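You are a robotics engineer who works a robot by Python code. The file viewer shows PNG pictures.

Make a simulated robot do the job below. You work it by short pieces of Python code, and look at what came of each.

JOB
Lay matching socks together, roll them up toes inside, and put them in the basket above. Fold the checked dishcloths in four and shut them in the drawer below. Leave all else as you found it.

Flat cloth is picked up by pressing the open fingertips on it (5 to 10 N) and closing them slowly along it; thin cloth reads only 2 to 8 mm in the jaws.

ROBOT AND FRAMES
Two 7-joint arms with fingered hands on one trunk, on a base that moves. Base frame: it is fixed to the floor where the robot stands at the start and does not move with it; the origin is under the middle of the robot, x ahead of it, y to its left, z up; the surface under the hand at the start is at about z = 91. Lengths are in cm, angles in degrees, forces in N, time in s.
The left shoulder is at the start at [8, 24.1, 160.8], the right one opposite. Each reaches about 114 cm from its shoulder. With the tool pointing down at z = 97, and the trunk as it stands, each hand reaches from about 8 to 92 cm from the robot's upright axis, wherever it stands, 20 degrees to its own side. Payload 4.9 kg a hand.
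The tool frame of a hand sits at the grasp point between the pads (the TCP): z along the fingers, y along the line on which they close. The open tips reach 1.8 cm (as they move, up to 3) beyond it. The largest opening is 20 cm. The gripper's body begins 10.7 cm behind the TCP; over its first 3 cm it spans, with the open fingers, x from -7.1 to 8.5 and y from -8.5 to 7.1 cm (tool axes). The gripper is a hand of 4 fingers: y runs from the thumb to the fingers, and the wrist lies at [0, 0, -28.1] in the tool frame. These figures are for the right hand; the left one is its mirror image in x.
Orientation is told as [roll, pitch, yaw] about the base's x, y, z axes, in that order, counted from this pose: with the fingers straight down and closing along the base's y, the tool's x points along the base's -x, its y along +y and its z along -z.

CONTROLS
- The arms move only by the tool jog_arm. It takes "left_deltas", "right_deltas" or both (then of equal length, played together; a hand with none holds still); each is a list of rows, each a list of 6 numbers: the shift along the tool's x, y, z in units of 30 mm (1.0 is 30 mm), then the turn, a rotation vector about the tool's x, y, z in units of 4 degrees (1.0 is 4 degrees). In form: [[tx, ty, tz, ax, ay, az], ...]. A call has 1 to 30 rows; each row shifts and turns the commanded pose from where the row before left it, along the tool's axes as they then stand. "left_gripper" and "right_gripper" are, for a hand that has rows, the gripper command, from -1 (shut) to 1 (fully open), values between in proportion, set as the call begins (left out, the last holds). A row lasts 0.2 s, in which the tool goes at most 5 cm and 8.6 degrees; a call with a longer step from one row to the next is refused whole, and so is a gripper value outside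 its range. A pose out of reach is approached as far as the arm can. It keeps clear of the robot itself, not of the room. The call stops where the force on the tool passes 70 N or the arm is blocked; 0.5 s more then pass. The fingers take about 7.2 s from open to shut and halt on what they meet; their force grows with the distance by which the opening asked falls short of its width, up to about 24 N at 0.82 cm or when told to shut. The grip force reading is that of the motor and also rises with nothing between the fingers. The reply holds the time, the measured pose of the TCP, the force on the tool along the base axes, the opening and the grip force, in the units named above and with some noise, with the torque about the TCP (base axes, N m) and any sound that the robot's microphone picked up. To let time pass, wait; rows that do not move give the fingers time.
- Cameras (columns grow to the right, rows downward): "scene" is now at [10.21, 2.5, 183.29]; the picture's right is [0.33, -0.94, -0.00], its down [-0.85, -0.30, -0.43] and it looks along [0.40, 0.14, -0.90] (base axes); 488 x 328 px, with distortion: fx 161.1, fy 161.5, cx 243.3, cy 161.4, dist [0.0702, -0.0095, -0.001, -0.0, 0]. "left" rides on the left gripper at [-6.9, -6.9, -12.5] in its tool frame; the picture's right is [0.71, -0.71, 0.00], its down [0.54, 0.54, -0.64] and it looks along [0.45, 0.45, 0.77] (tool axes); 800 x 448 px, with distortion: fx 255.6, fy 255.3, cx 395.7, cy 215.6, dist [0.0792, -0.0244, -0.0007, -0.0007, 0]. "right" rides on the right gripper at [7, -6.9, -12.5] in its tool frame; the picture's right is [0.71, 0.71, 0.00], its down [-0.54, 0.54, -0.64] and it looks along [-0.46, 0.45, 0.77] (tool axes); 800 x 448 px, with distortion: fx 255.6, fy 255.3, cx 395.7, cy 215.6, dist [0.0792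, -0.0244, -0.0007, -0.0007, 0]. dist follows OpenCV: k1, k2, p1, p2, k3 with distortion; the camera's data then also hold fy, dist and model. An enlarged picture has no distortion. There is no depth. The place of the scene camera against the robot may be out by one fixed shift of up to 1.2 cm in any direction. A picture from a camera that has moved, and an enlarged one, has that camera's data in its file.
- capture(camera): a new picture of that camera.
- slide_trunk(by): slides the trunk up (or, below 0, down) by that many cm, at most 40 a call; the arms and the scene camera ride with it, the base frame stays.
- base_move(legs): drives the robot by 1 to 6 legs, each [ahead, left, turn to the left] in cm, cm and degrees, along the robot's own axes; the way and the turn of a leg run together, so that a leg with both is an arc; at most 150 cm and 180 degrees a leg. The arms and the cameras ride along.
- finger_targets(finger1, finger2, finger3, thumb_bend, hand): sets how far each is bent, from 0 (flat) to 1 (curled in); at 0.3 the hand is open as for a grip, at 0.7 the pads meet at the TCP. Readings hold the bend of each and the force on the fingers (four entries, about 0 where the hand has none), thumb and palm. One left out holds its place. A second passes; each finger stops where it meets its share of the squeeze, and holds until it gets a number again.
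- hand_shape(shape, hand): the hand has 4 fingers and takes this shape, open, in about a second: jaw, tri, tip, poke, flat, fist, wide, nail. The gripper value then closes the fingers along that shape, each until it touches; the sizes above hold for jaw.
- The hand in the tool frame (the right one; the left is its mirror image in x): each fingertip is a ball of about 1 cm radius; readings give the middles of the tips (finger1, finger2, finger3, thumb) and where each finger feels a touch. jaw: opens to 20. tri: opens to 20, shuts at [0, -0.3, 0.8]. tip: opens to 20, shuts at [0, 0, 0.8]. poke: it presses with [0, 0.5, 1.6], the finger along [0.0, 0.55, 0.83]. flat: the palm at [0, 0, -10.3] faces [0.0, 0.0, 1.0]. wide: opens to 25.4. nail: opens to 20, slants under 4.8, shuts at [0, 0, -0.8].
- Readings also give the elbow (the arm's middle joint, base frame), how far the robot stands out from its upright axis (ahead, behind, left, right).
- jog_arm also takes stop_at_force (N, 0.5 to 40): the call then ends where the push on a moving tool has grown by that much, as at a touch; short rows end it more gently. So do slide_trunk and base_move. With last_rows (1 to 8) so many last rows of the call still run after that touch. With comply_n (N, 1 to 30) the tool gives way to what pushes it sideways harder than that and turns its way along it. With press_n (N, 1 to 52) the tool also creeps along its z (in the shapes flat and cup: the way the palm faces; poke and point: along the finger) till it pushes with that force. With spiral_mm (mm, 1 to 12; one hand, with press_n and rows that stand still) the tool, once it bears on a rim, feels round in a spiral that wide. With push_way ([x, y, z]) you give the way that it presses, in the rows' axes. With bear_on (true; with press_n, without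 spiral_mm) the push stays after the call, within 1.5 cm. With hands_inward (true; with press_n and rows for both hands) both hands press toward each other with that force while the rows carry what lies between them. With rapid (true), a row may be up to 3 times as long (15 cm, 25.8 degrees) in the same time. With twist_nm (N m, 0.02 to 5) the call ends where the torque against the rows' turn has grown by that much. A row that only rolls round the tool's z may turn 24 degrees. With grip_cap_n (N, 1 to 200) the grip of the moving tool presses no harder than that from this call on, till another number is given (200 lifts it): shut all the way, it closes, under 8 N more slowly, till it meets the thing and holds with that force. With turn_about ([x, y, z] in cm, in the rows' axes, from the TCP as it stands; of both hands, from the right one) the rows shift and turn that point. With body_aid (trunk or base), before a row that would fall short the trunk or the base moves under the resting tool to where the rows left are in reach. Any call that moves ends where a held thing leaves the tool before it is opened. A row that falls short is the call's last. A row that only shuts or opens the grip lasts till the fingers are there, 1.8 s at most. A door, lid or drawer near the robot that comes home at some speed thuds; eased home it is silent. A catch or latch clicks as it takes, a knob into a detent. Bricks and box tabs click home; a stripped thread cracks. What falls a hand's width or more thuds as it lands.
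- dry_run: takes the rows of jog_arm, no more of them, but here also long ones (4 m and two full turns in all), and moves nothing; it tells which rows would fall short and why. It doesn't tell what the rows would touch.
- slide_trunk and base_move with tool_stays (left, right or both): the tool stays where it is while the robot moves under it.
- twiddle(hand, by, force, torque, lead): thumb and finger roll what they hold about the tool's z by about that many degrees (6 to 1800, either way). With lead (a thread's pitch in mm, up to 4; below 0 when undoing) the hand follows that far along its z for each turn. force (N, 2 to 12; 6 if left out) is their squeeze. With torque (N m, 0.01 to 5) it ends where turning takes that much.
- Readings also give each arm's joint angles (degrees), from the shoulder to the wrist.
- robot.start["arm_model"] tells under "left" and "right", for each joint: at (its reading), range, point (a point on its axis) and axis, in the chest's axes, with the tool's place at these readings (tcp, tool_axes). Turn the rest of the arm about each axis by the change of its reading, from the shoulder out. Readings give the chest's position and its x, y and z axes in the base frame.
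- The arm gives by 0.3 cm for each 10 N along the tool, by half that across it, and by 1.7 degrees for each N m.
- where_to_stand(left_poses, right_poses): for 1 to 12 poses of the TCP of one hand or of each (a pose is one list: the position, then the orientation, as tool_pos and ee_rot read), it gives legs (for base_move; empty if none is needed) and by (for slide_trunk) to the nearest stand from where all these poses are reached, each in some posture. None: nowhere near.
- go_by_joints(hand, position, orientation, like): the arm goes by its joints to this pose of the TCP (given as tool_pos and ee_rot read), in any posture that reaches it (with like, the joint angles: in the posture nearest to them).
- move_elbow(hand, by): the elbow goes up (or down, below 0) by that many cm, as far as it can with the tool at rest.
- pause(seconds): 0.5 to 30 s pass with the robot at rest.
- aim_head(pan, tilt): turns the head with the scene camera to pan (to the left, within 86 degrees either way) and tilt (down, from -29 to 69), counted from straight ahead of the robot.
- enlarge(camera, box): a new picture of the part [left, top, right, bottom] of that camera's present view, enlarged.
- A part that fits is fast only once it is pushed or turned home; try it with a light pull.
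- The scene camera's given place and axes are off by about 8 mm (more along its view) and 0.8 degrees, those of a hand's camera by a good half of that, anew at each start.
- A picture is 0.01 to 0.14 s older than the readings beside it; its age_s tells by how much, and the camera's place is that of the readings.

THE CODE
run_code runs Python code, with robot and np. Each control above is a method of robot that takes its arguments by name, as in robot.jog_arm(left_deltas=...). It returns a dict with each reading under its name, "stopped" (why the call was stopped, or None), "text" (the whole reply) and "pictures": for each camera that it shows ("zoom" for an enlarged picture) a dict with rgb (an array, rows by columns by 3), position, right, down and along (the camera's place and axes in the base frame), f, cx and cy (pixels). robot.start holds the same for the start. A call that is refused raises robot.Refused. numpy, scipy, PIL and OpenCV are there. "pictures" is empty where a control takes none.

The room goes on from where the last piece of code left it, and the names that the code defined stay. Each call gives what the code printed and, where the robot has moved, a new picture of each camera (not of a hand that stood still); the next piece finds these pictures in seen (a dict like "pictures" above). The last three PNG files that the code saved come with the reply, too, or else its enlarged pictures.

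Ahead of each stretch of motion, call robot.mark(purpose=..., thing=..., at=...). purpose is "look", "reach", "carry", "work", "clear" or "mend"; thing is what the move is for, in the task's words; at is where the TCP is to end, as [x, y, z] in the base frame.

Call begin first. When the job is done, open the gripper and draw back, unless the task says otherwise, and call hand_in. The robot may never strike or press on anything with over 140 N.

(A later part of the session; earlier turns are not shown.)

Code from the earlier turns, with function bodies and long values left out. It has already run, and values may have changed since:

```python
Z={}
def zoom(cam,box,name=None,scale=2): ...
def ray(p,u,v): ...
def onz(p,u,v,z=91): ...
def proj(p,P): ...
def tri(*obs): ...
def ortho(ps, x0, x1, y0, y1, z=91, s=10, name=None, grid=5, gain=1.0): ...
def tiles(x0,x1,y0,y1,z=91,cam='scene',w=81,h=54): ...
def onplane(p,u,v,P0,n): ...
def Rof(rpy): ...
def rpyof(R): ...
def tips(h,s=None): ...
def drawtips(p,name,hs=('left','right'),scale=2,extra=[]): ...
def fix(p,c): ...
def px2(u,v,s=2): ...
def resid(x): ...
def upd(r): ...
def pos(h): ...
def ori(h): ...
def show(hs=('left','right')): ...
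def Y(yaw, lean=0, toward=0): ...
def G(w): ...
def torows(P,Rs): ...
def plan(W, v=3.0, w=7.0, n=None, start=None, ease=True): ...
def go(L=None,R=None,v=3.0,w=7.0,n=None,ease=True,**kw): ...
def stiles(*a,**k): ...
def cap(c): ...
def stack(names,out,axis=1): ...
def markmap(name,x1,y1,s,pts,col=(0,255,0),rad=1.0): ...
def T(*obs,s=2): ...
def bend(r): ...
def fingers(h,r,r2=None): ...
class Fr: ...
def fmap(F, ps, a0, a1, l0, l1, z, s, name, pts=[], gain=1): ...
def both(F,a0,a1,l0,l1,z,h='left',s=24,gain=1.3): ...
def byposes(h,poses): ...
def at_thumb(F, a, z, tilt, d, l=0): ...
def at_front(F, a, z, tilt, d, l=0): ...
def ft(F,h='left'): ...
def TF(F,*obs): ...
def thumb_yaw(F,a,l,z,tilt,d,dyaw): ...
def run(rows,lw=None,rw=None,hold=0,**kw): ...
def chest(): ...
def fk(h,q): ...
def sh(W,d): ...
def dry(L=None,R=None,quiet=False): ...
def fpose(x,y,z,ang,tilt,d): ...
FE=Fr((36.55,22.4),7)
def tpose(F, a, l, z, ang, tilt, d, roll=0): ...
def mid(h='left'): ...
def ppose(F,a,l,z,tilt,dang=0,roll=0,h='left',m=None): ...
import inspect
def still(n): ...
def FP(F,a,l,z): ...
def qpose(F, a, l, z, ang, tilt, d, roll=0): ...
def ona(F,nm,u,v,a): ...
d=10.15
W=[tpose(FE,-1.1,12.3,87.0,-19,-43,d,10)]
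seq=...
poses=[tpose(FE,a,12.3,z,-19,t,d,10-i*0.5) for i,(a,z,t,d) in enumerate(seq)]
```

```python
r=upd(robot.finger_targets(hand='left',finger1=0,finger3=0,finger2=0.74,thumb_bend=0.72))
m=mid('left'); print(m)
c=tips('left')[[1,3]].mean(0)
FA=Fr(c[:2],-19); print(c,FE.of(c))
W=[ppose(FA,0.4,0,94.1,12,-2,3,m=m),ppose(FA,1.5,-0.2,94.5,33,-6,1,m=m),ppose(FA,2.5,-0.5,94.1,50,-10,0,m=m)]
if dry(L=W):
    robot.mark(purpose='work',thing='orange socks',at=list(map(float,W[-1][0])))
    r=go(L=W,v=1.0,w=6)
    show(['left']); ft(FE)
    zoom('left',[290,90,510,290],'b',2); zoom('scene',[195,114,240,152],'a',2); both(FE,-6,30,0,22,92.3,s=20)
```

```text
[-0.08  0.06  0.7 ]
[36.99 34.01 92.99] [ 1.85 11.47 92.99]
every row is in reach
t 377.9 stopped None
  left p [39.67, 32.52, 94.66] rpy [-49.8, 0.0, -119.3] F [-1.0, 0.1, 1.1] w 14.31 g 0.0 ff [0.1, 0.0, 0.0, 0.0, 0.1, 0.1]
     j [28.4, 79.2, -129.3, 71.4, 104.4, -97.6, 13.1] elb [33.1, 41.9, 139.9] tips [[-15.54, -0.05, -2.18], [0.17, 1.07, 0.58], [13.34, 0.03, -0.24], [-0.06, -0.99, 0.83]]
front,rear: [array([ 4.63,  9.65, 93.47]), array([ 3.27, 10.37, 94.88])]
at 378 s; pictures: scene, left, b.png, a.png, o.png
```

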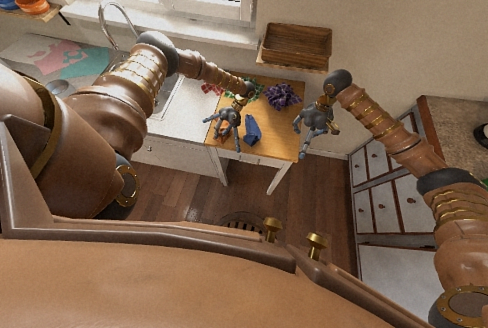

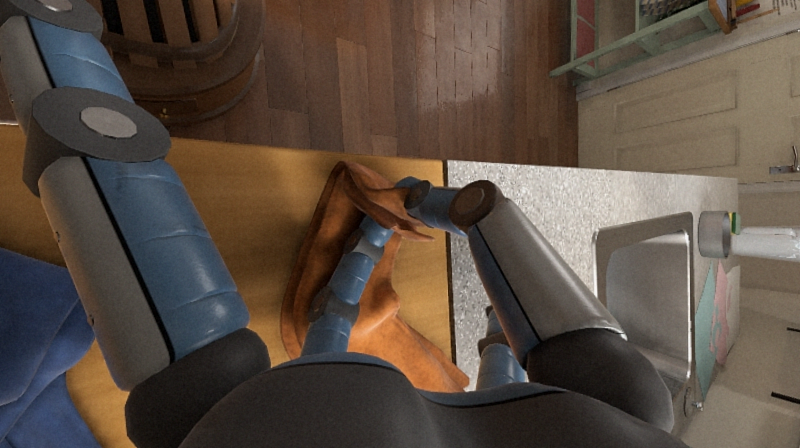

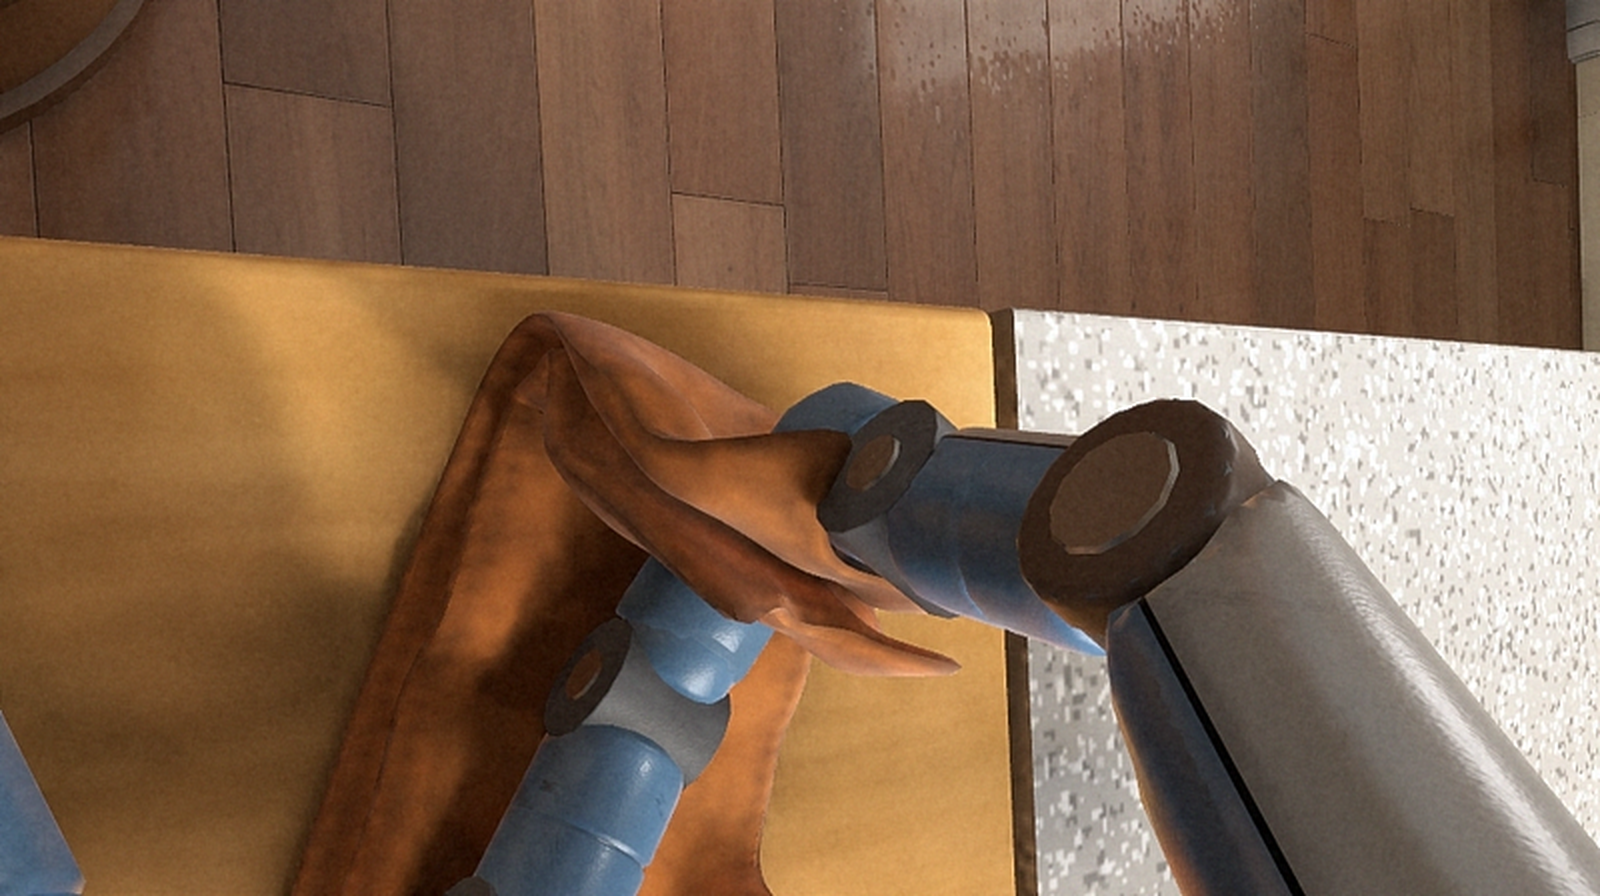

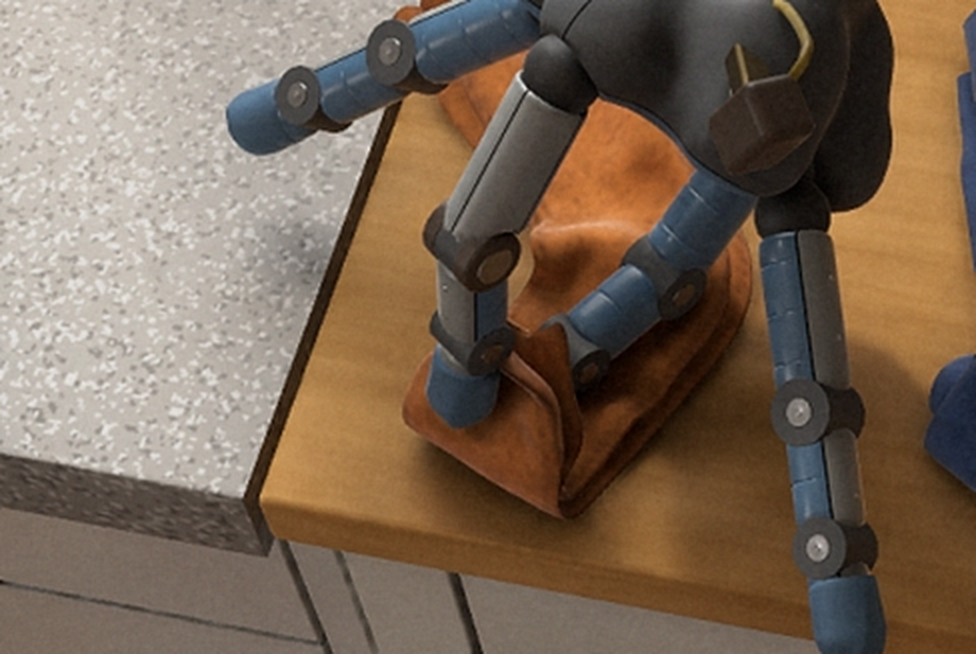

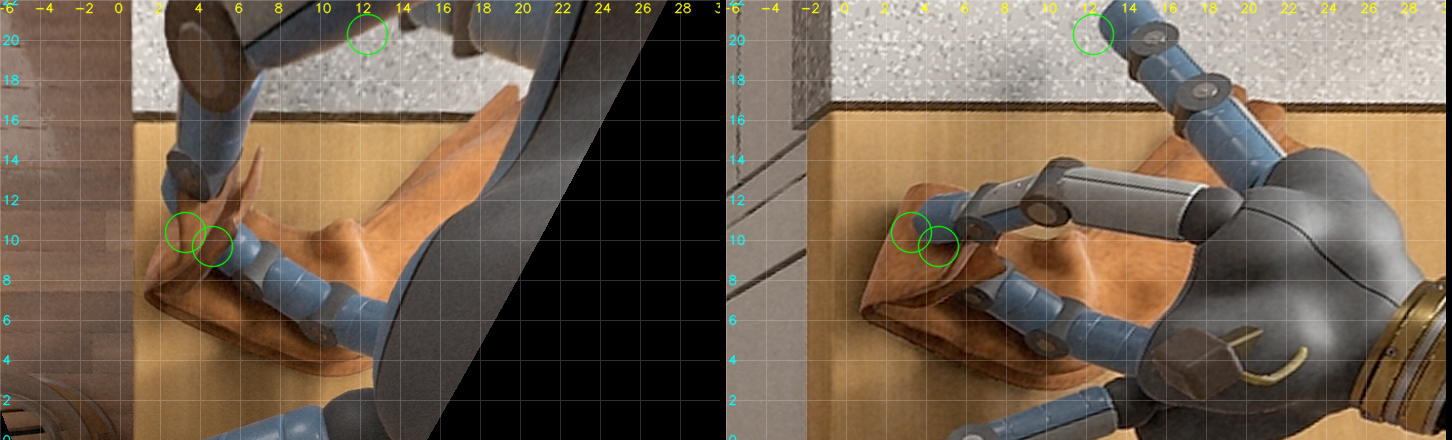

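```python
a0,l0,_=FE.of(tips('left')[3])
seq=[(0.2,95.0,42,2.6),(0.5,95.0,34,3.1),(0.9,94.9,26,3.6),(1.3,94.6,18,3.9),(1.6,94.1,10,3.9),(1.8,93.5,2,3.9),(1.9,92.85,-5,3.9)]
poses=[tpose(FE,a0+s*0.88,l0-s*0.47,z,-27,t,d,0) for s,z,t,d in seq]
robot.mark(purpose='work',thing='orange socks',at=list(map(float,poses[-1][0])))
r=run(byposes('left',poses),lw=2.0); show(['left']); ft(FE)
a1,l1=a0+1.9*.88,l0-1.9*.47
seq=[(-6,4.4),(-7,4.95),(-7,5.5),(-8,6.05),(-8,6.6),(-8,7.0)]
poses=[tpose(FE,a1,l1,92.75,-25,t,d,0) for t,d in seq]
r=run(byposes('left',poses),lw=5.1); show(['left']); ft(FE)
zoom('left',[290,70,510,290],'b',2); zoom('scene',[195,114,240,152],'a',2); both(FE,-6,24,0,22,92.3,s=22)
```

```text
t 379.8 stopped None
  left p [41.96, 31.66, 93.86] rpy [4.9, -0.2, -116.8] F [-0.1, -1.7, 0.9] w 2.11 g 0.1 ff [0.0, 0.0, 0.0, 0.1, 0.0, 0.0]
     j [58.3, 87.0, -127.9, 112.1, 66.8, -52.5, 36.0] elb [19.5, 60.3, 145.9] tips [[-14.59, 0.01, -1.39], [0.02, 1.96, 0.76], [14.59, 0.0, -1.29], [0.02, -1.98, 0.73]]
front,rear: [array([ 8.18,  7.42, 93.27]), array([ 4.92,  9.61, 92.96])]
t 381.5 stopped None
  left p [43.35, 30.92, 93.95] rpy [8.0, 0.2, -115.1] F [0.0, -1.8, 1.8] w 5.19 g 0.0 ff [0.0, 0.1, 0.0, 0.0, 0.0, 0.0]
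     j [58.9, 85.8, -127.0, 112.4, 63.2, -51.8, 39.3] elb [19.1, 60.4, 145.0] tips [[-14.59, 0.01, -1.39], [-0.05, 3.45, 0.83], [14.59, 0.0, -1.29], [0.0, -3.51, 0.77]]
front,rear: [array([10.75,  5.71, 93.61]), array([ 4.94,  9.42, 92.7 ])]
at 381 s; pictures: scene, left, b.png, a.png, o.png
```

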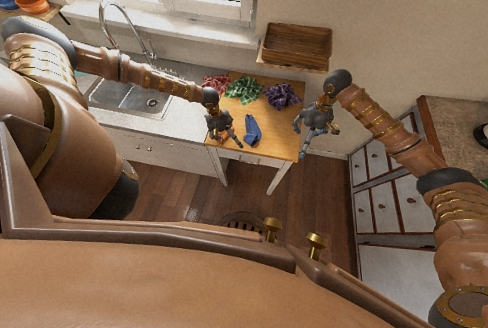

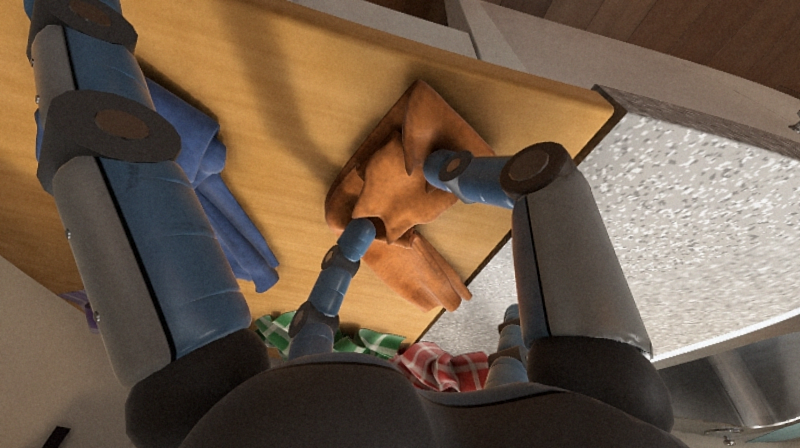

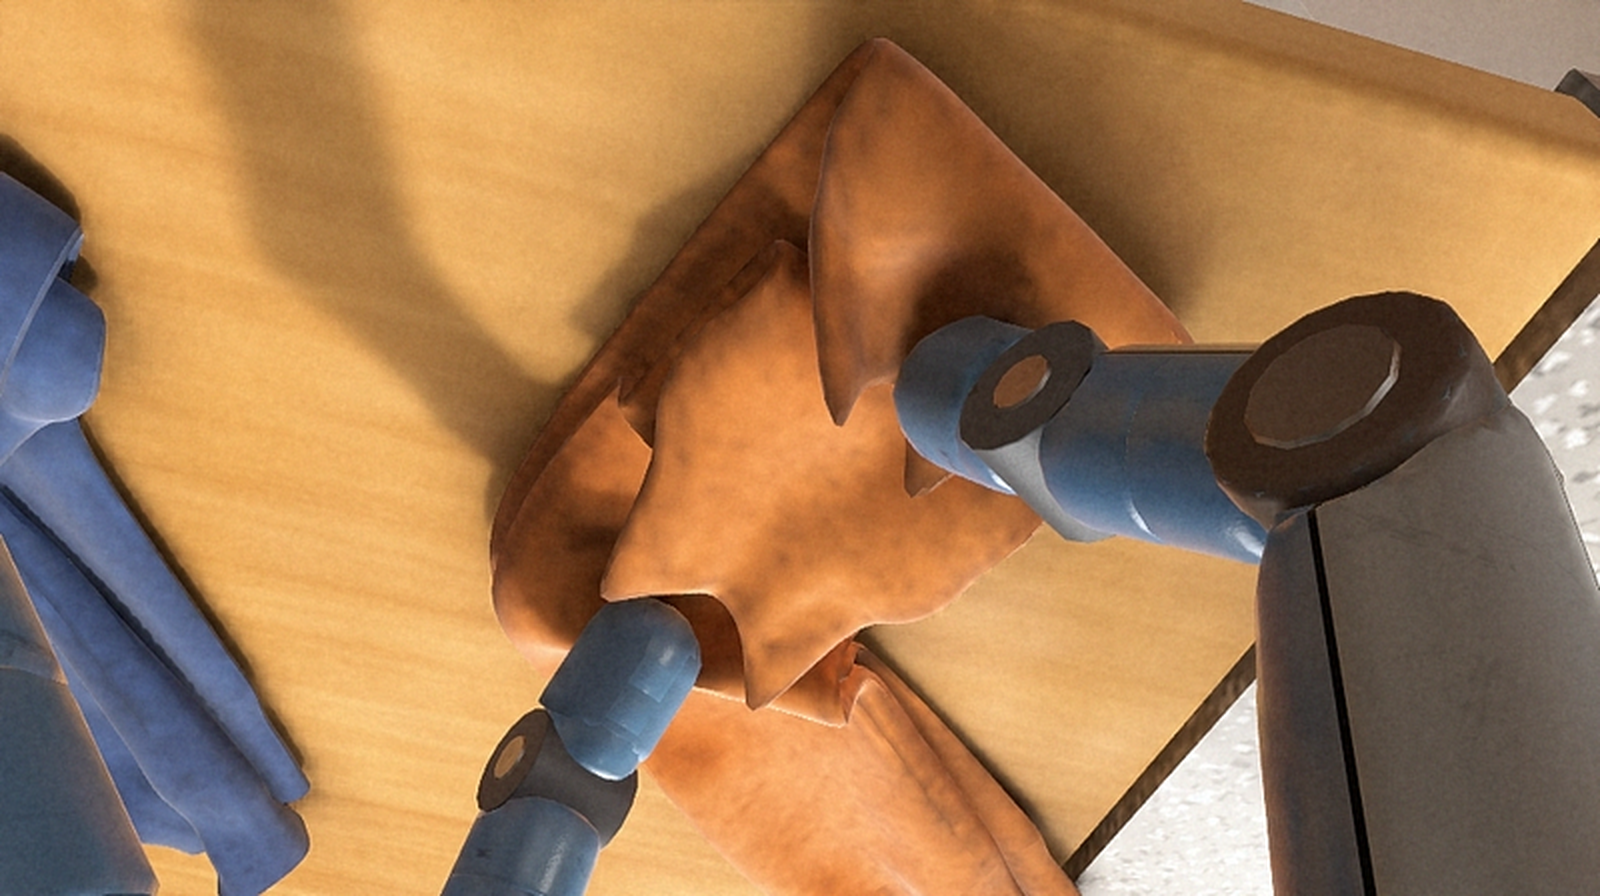

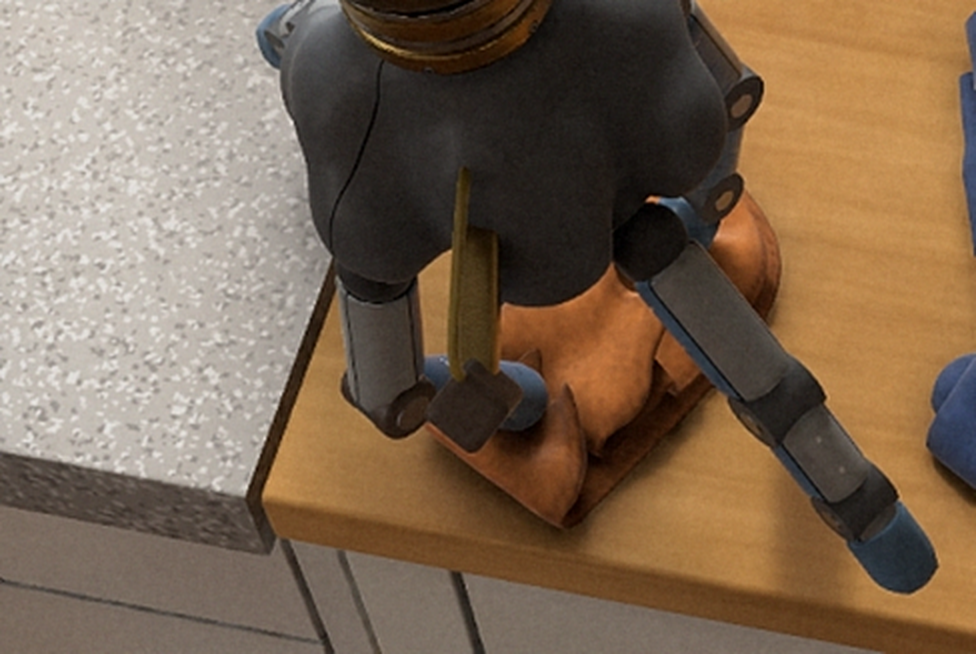

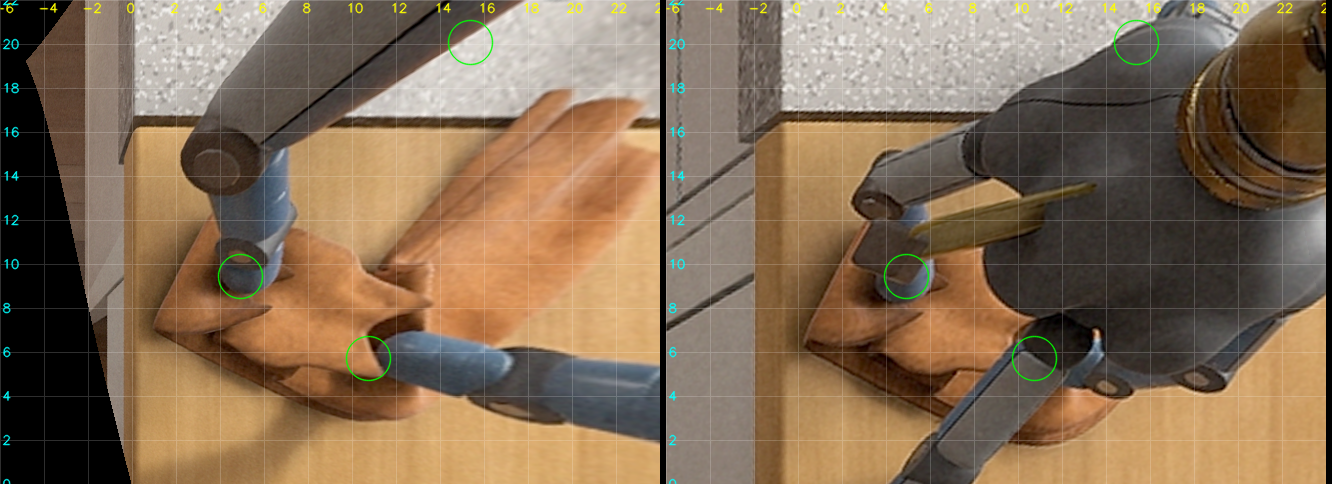

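```python
d=7.0
W=[qpose(FE,10.4,6.0,93.2,-22,14,d,2),qpose(FE,8.2,7.3,93.3,-21,24,d,2),qpose(FE,6.0,8.5,94.7,-20,22,d,2),qpose(FE,3.0,9.9,95.6,-19,14,d,2),qpose(FE,-0.5,11.4,95.3,-19,4,d,3),qpose(FE,-3.5,12.6,94.6,-19,-4,d,4)]
if dry(L=W):
    robot.mark(purpose='mend',thing='orange socks',at=list(map(float,W[-1][0])))
    r=go(L=W,v=1.2,w=6)
    show(['left']); ft(FE)
    zoom('left',[250,110,490,330],'b',2); zoom('scene',[195,114,240,152],'a',2); both(FE,-6,24,0,22,92,s=22)
```

```text
every row is in reach
t 386.4 stopped None
  left p [28.13, 35.6, 95.17] rpy [3.8, 3.9, -109.1] F [-0.8, -0.1, 0.1] w 5.11 g 0.0 ff [0.0, 0.1, 0.0, 0.1, 0.1, 0.0]
     j [69.4, 90.1, -136.1, 131.0, 49.1, -58.0, 56.4] elb [11.7, 64.9, 147.8] tips [[-14.59, 0.01, -1.39], [-0.03, 3.6, 0.81], [14.59, 0.0, -1.29], [-0.02, -3.52, 0.88]]
front,rear: [array([-3.47, 12.53, 94.6 ]), array([-9.83, 15.7 , 94.06])]
at 386 s; pictures: scene, left, b.png, a.png, o.png
```

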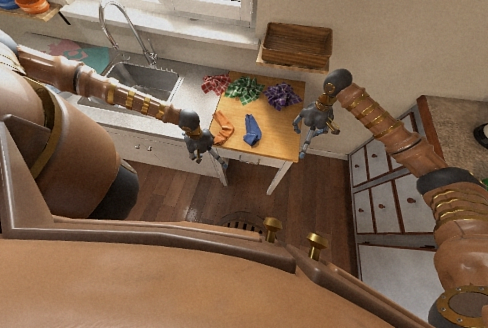

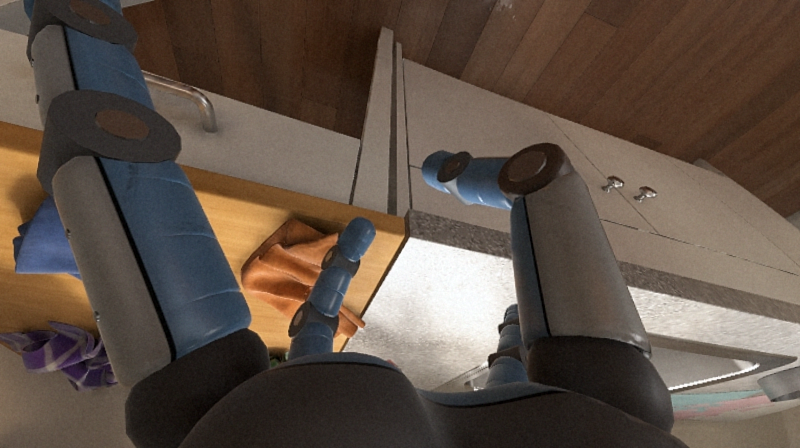

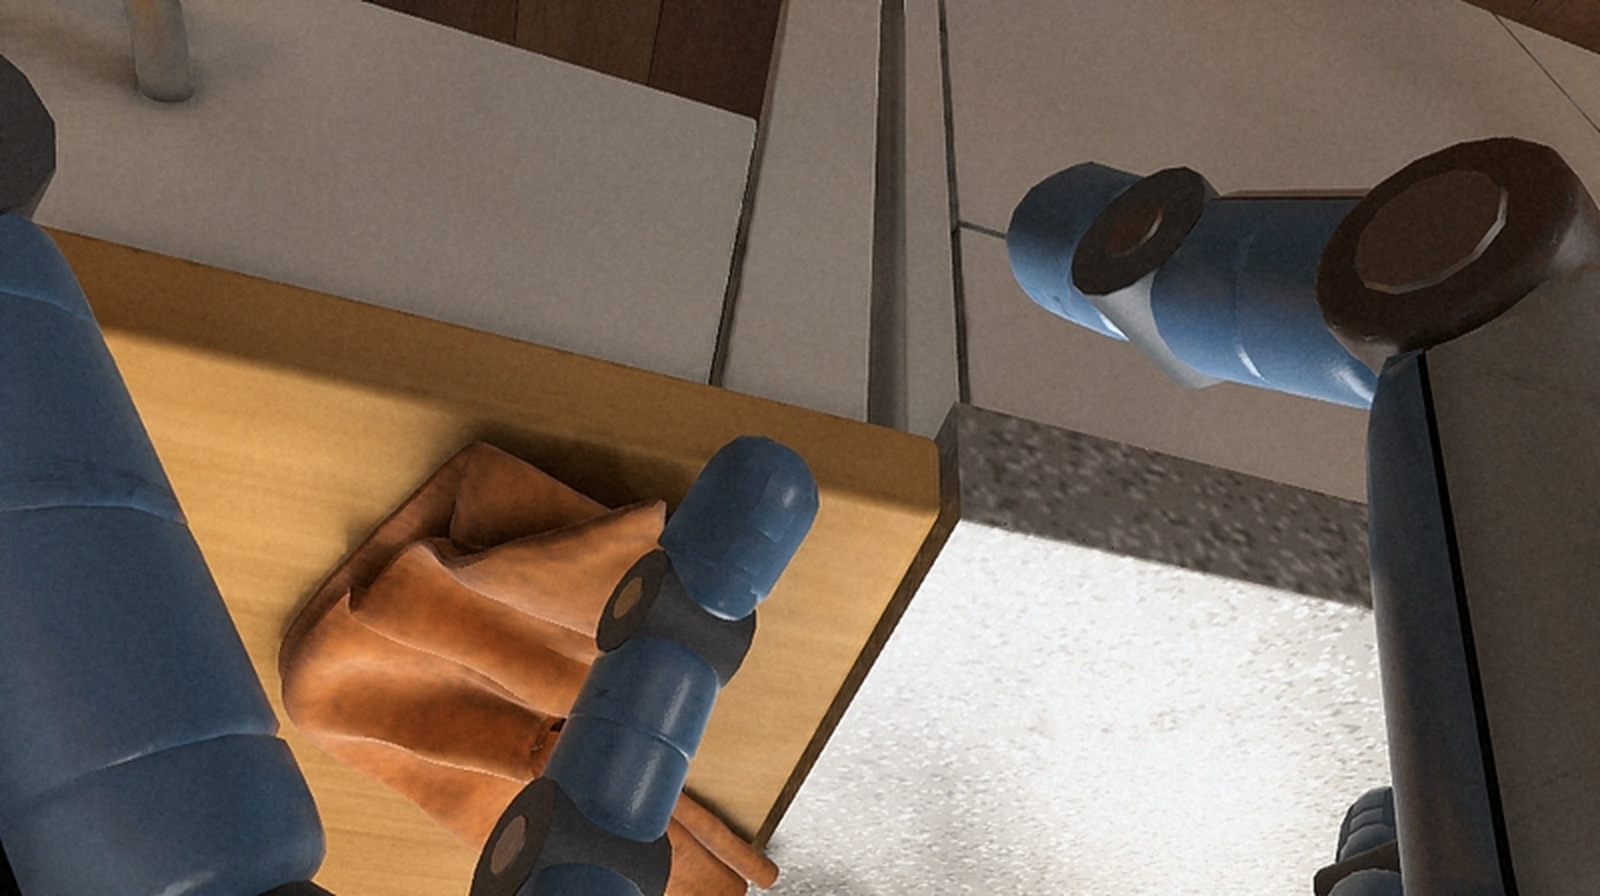

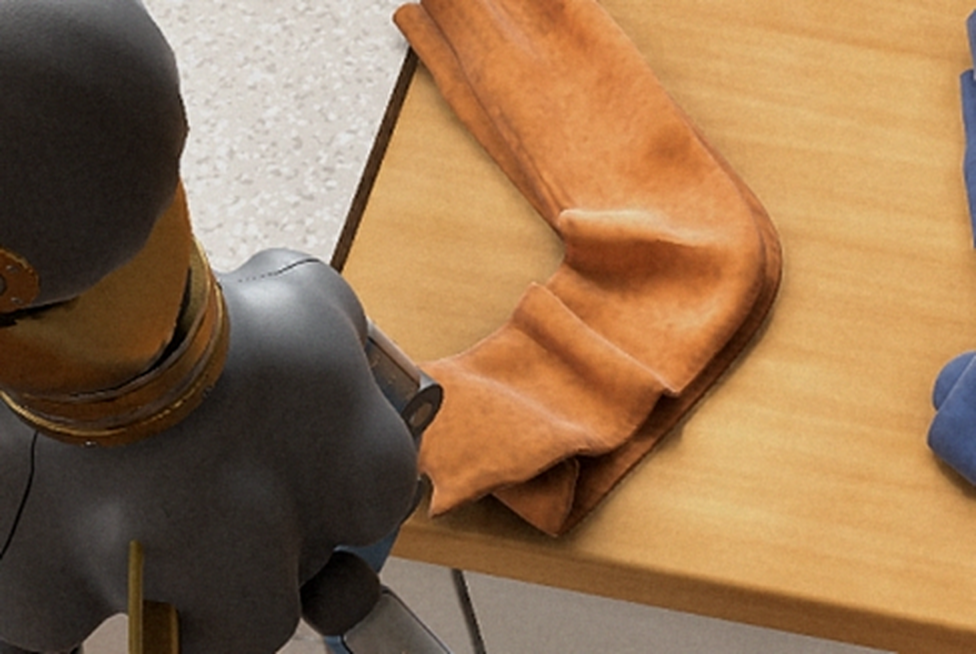

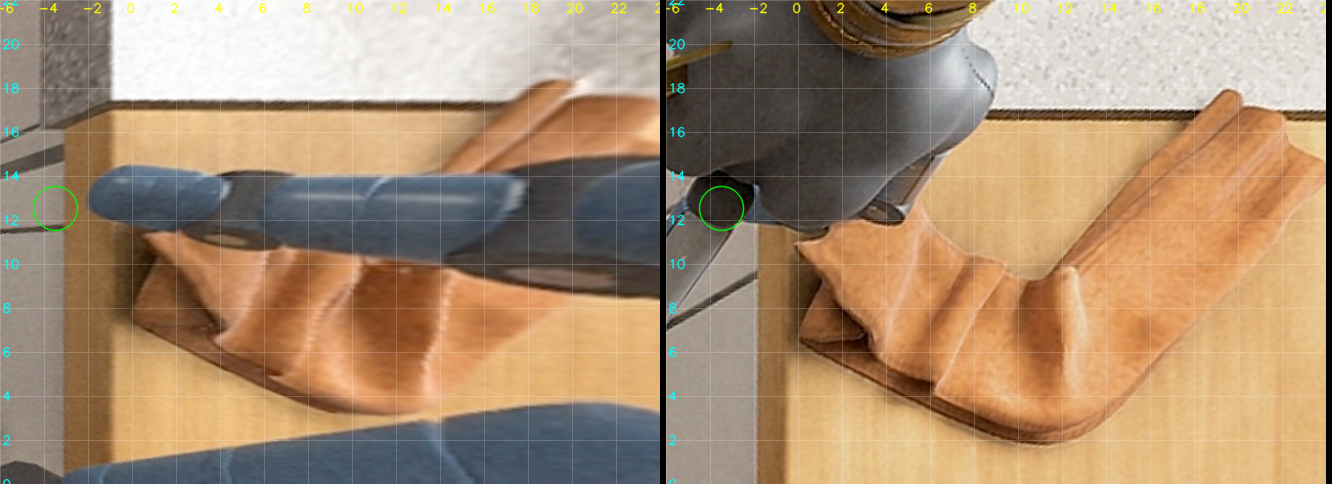

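```python
print('U right horn',TF(FE,('b',662,505),('a',432,515)))
print('L fold right',TF(FE,('b',480,442),('a',556,534)))
print('U wave1 right',TF(FE,('b',425,545),('a',610,452)))
print('U wave2 right',TF(FE,('b',350,597),('a',678,393)))
print('U shoulder',TF(FE,('b',462,575),('a',560,452)))
```

```text
U right horn (array([-0.1 , 11.04, 92.42]), [0.34, 0.34])
L fold right (array([ 0.87,  7.19, 90.95]), [0.28, 0.28])
U wave1 right (array([ 4.07,  6.21, 91.47]), [0.39, 0.39])
U wave2 right (array([ 6.8 ,  4.55, 91.45]), [0.37, 0.37])
U shoulder (array([ 2.82,  7.4 , 92.97]), [0.34, 0.34])
at 386 s; pictures: none, as the robot has not moved
```

```python
d=7.1
W=[tpose(FE,-5.5,14.3,96.3,-19,-4,d,3),tpose(FE,2.6,10.9,96.0,-19,2,d,2),tpose(FE,3.3,10.5,92.8,-19,3.5,d,2)]
if dry(L=W):
    robot.mark(purpose='mend',thing='orange socks',at=list(map(float,W[-1][0])))
    r=go(L=W,v=1.6,w=6); show(['left']); ft(FE)
    af,lf,_=FE.of(tips('left')[1])
    seq=[7.6,8.15,8.7,9.25,9.8,10.3,10.4]
    poses=[qpose(FE,af,lf,92.38,-19,np.degrees(np.arcsin(0.35/dd)),dd,2) for dd in seq]
    r=run(byposes('left',poses),lw=8.5); show(['left']); ft(FE)
    zoom('left',[300,70,540,290],'b',2); zoom('scene',[195,114,240,152],'a',2); both(FE,-6,24,0,22,92,s=22)
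```

```text
every row is in reach
t 389.6 stopped None
  left p [41.98, 32.03, 93.52] rpy [-3.3, 2.1, -109.2] F [0.5, -0.2, 1.6] w 5.13 g 0.1 ff [0.0, 0.0, 0.0, 0.0, 0.0, 0.1]
     j [52.2, 88.3, -128.4, 107.7, 75.0, -58.1, 41.8] elb [23.3, 57.3, 146.8] tips [[-14.59, 0.01, -1.39], [0.01, 3.49, 0.73], [14.59, 0.0, -1.29], [-0.02, -3.52, 0.88]]
front,rear: [array([ 9.67,  7.42, 92.59]), array([ 3.37, 10.47, 92.84])]
t 391.5 stopped None
  left p [40.46, 32.55, 93.43] rpy [-1.6, 1.8, -108.6] F [0.6, -0.5, 4.9] w 8.38 g 0.0 ff [0.0, 0.0, 0.1, 0.1, 0.0, 0.1]
     j [54.8, 88.3, -129.2, 110.8, 71.5, -56.8, 44.1] elb [21.7, 58.7, 146.8] tips [[-14.59, 0.01, -1.39], [0.08, 5.12, 0.73], [14.59, 0.0, -1.29], [0.02, -5.24, 0.79]]
front,rear: [array([ 9.76,  7.49, 92.56]), array([ 0.39, 11.91, 92.79])]
at 392 s; pictures: scene, left, b.png, a.png, o.png
```

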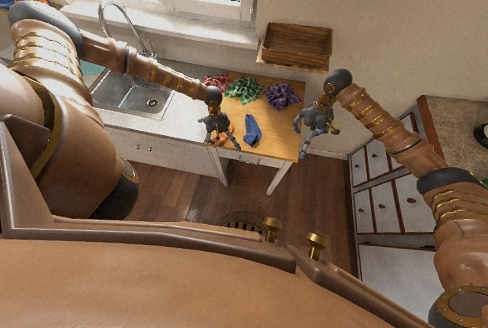

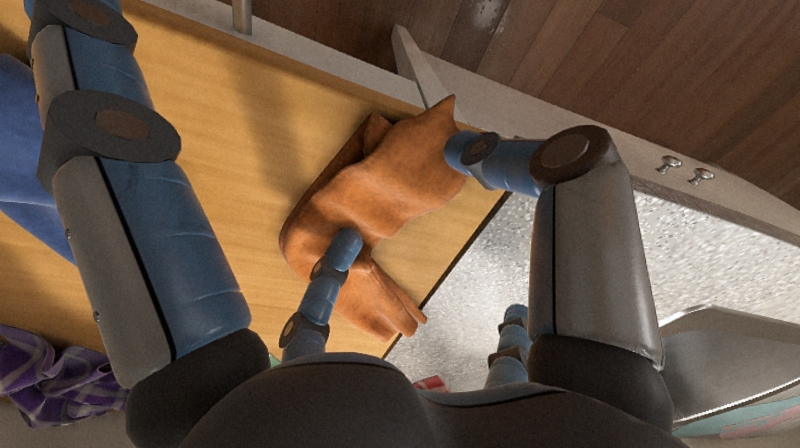

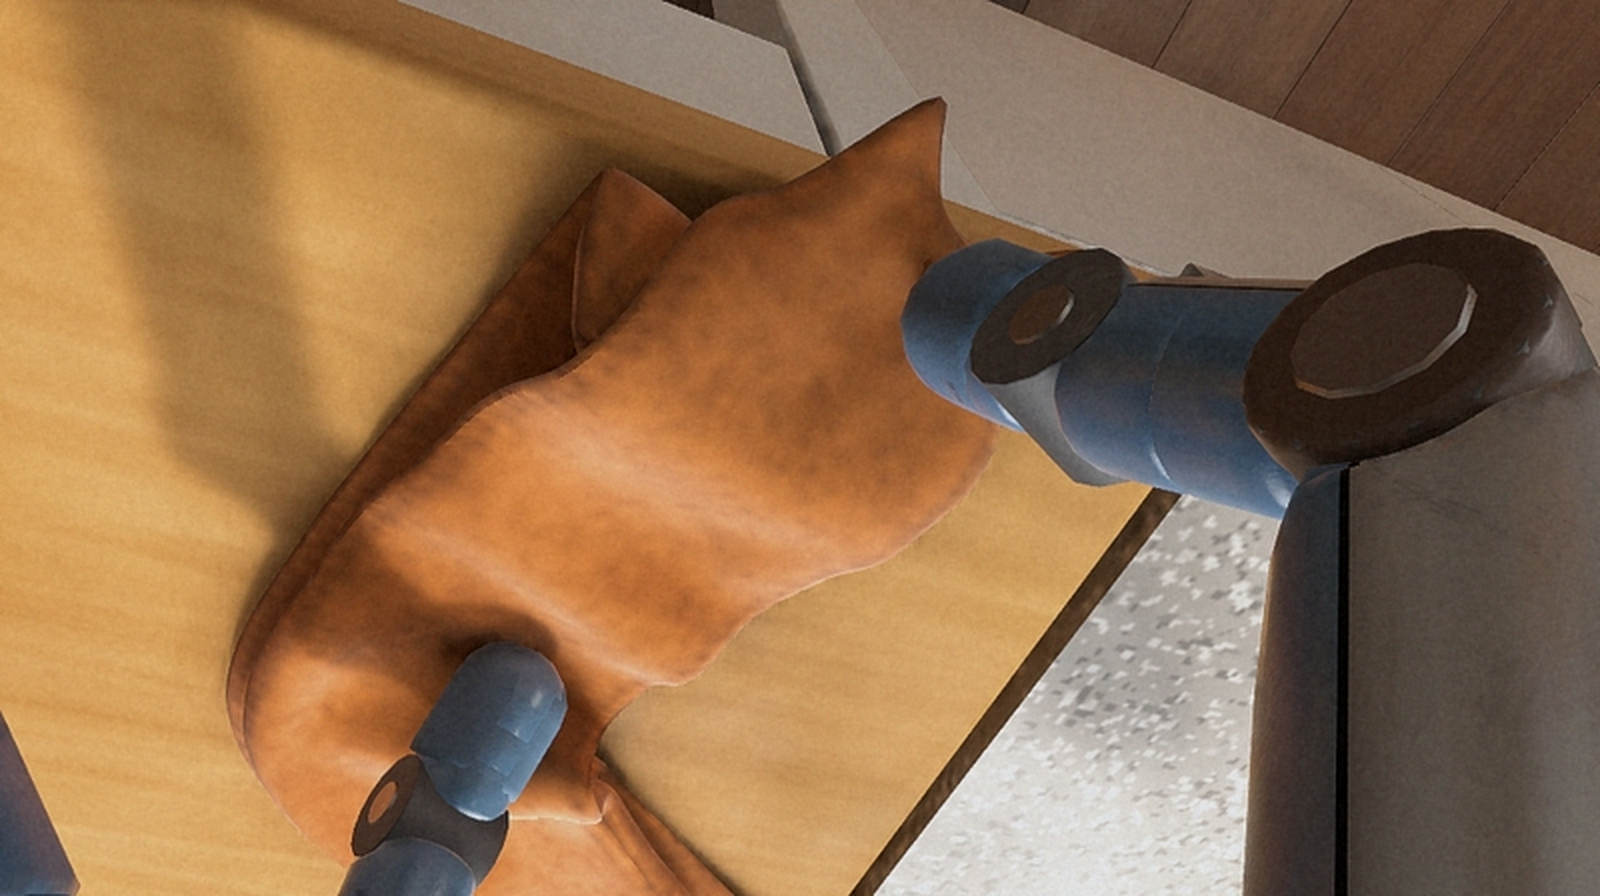

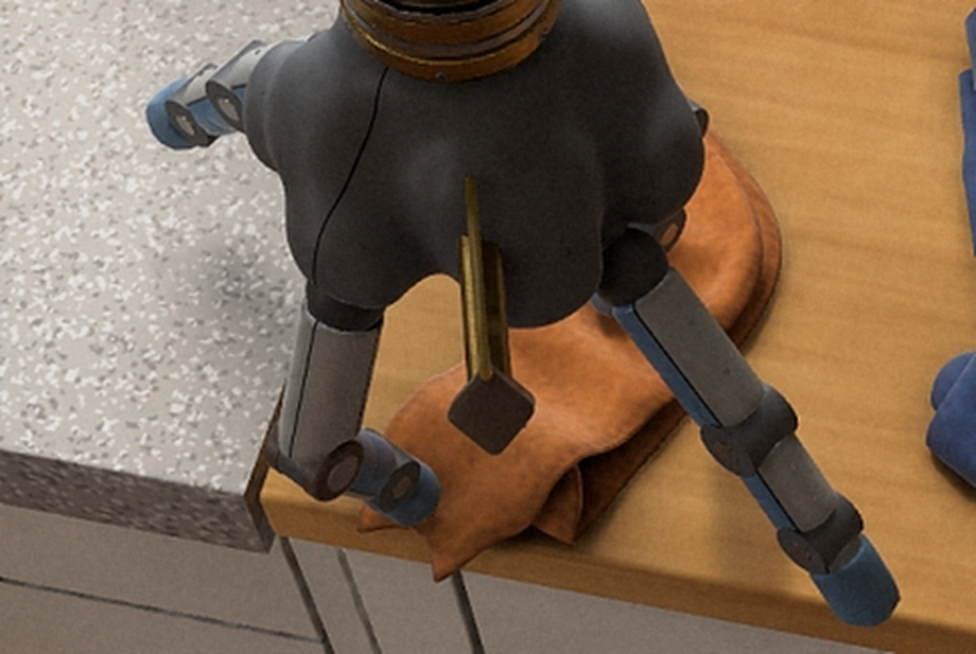

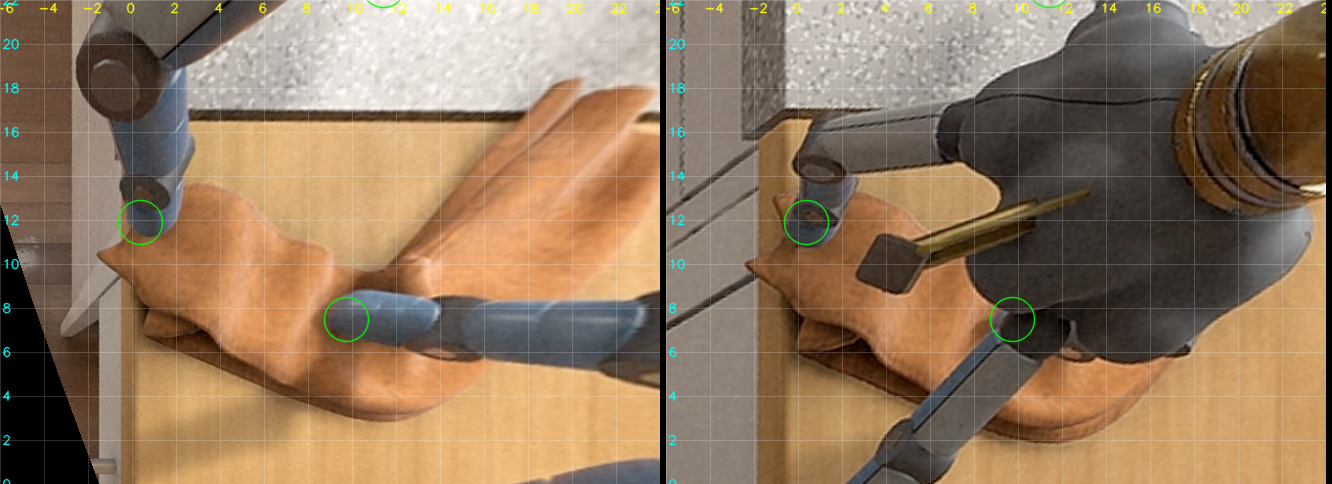

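```python
d=10.35
W=[qpose(FE,8.1,8.0,92.38,-19,6,d,2)]
robot.mark(purpose='mend',thing='orange socks',at=list(map(float,W[-1][0])))
r=go(L=W,n=4); ft(FE)
W=[qpose(FE,7.2,8.3,95.0,-19,1,d,4),tpose(FE,-5.0,14.0,92.0,-19,-22,d,8),tpose(FE,-4.6,13.3,88.6,-19,-38,d,10),tpose(FE,-1.8,11.9,88.0,-19,-40,d,10)]
if dry(L=W):
    robot.mark(purpose='mend',thing='orange socks',at=list(map(float,W[-1][0])))
    r=go(L=W,v=1.8,w=5.5)
    show(['left']); ft(FE)
    zoom('left',[270,110,510,310],'b',2); zoom('scene',[190,117,235,155],'a',2)
```

```text
front,rear: [array([ 8.01,  8.1 , 92.49]), array([-1.28, 12.58, 93.47])]
every row is in reach
t 396.0 stopped None
  left p [36.32, 32.31, 91.74] rpy [39.3, 9.9, -108.6] F [-1.3, -2.0, 0.5] w 8.44 g 0.1 ff [0.1, 0.0, 0.1, 0.1, 0.1, 0.0]
     j [85.1, 72.1, -143.5, 126.9, -6.6, -49.6, 66.7] elb [-0.7, 65.3, 133.8] tips [[-14.59, 0.01, -1.39], [0.07, 5.28, 0.91], [14.59, 0.0, -1.29], [0.02, -5.24, 0.79]]
front,rear: [array([ 5.02,  7.5 , 94.35]), array([-1.93, 12.03, 87.87])]
at 396 s; pictures: scene, left, b.png, a.png
```

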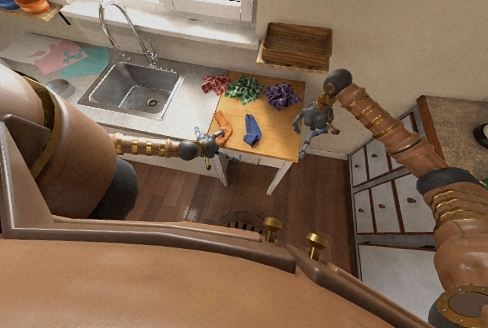

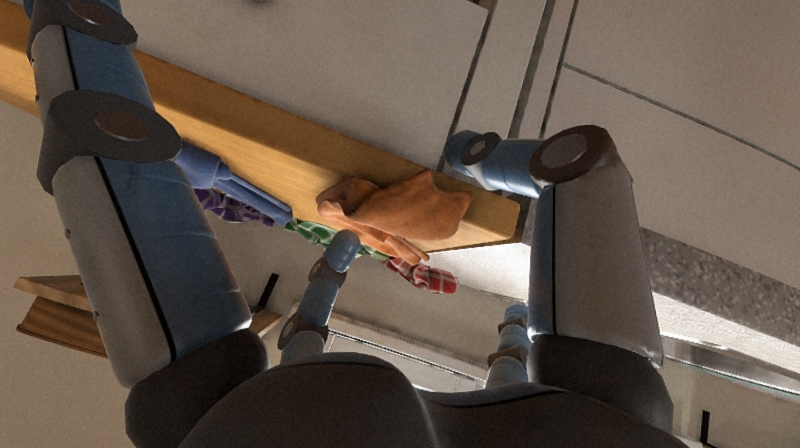

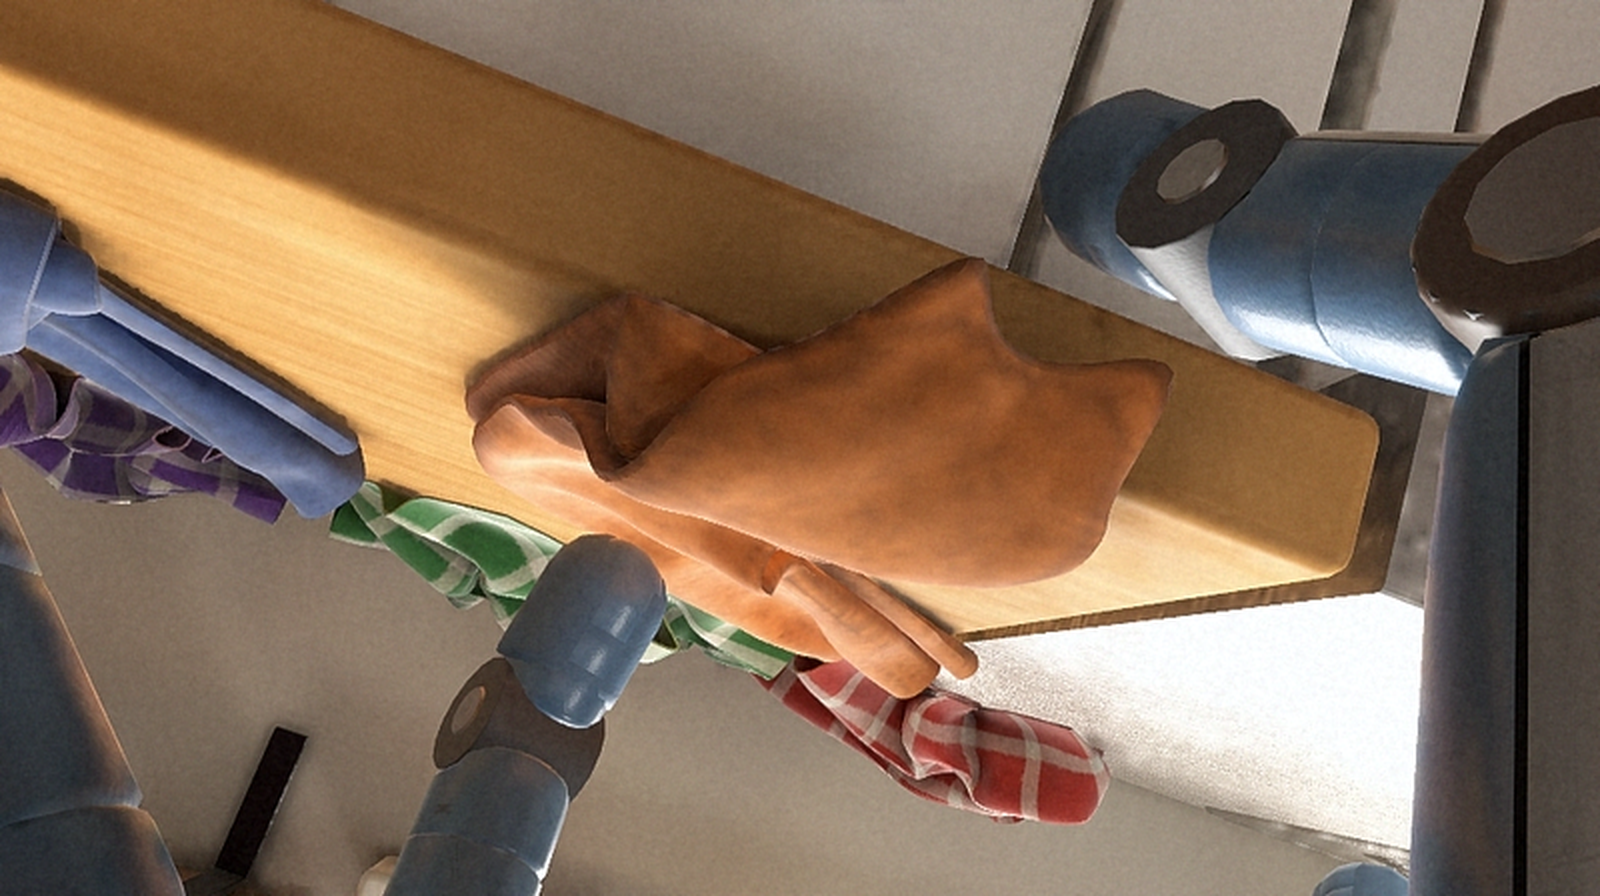

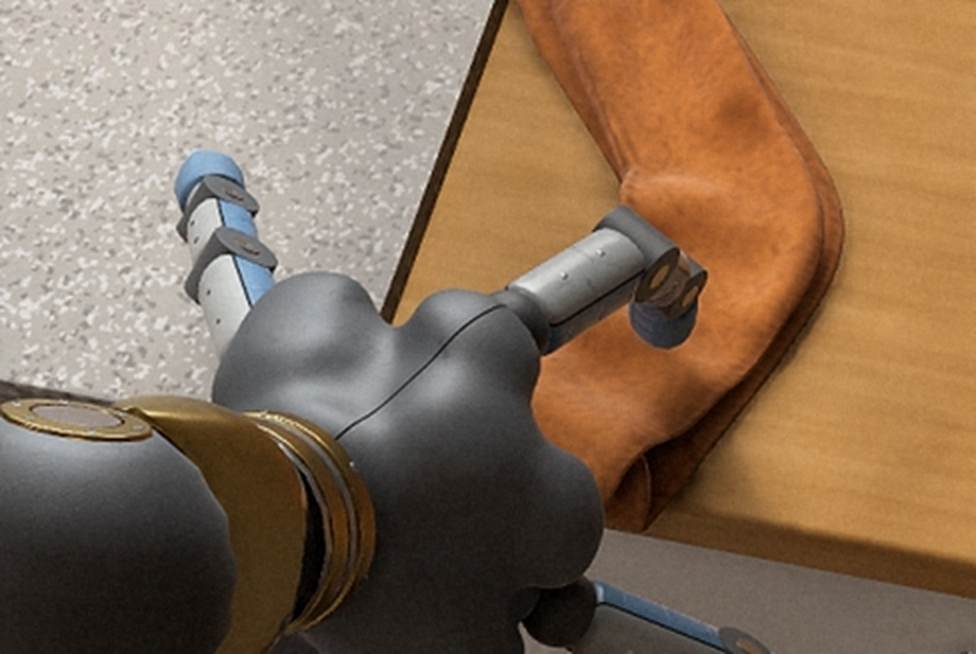

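```python
d=10.4
W=[tpose(FE,-1.12,11.3,89.0,-19,-40,d,10),tpose(FE,-1.12,11.3,91.2,-19,-36,d,9),tpose(FE,-0.7,11.2,92.6,-19,-28,d,7),tpose(FE,0.2,10.9,93.6,-19,-18,d,5),tpose(FE,1.4,10.4,94.3,-19,-10,d,4)]
if dry(L=W):
    robot.mark(purpose='work',thing='orange socks',at=list(map(float,W[-1][0])))
    r=go(L=W,v=0.9,w=4)
    show(['left']); ft(FE)
    zoom('left',[330,70,550,290],'b',2); zoom('scene',[195,114,240,152],'a',2)
```

```text
every row is in reach
t 399.3 stopped None
  left p [41.31, 31.13, 96.05] rpy [10.4, 4.1, -109.5] F [0.1, -0.9, 0.1] w 8.44 g 0.1 ff [0.1, 0.0, 0.0, 0.0, 0.0, 0.0]
     j [57.8, 90.7, -130.5, 119.9, 54.0, -52.3, 57.0] elb [19.8, 60.3, 148.6] tips [[-14.59, 0.01, -1.39], [0.07, 5.28, 0.91], [14.59, 0.0, -1.29], [0.02, -5.24, 0.79]]
front,rear: [array([10.61,  5.75, 96.11]), array([ 1.37, 10.45, 94.33])]
at 399 s; pictures: scene, left, b.png, a.png
```

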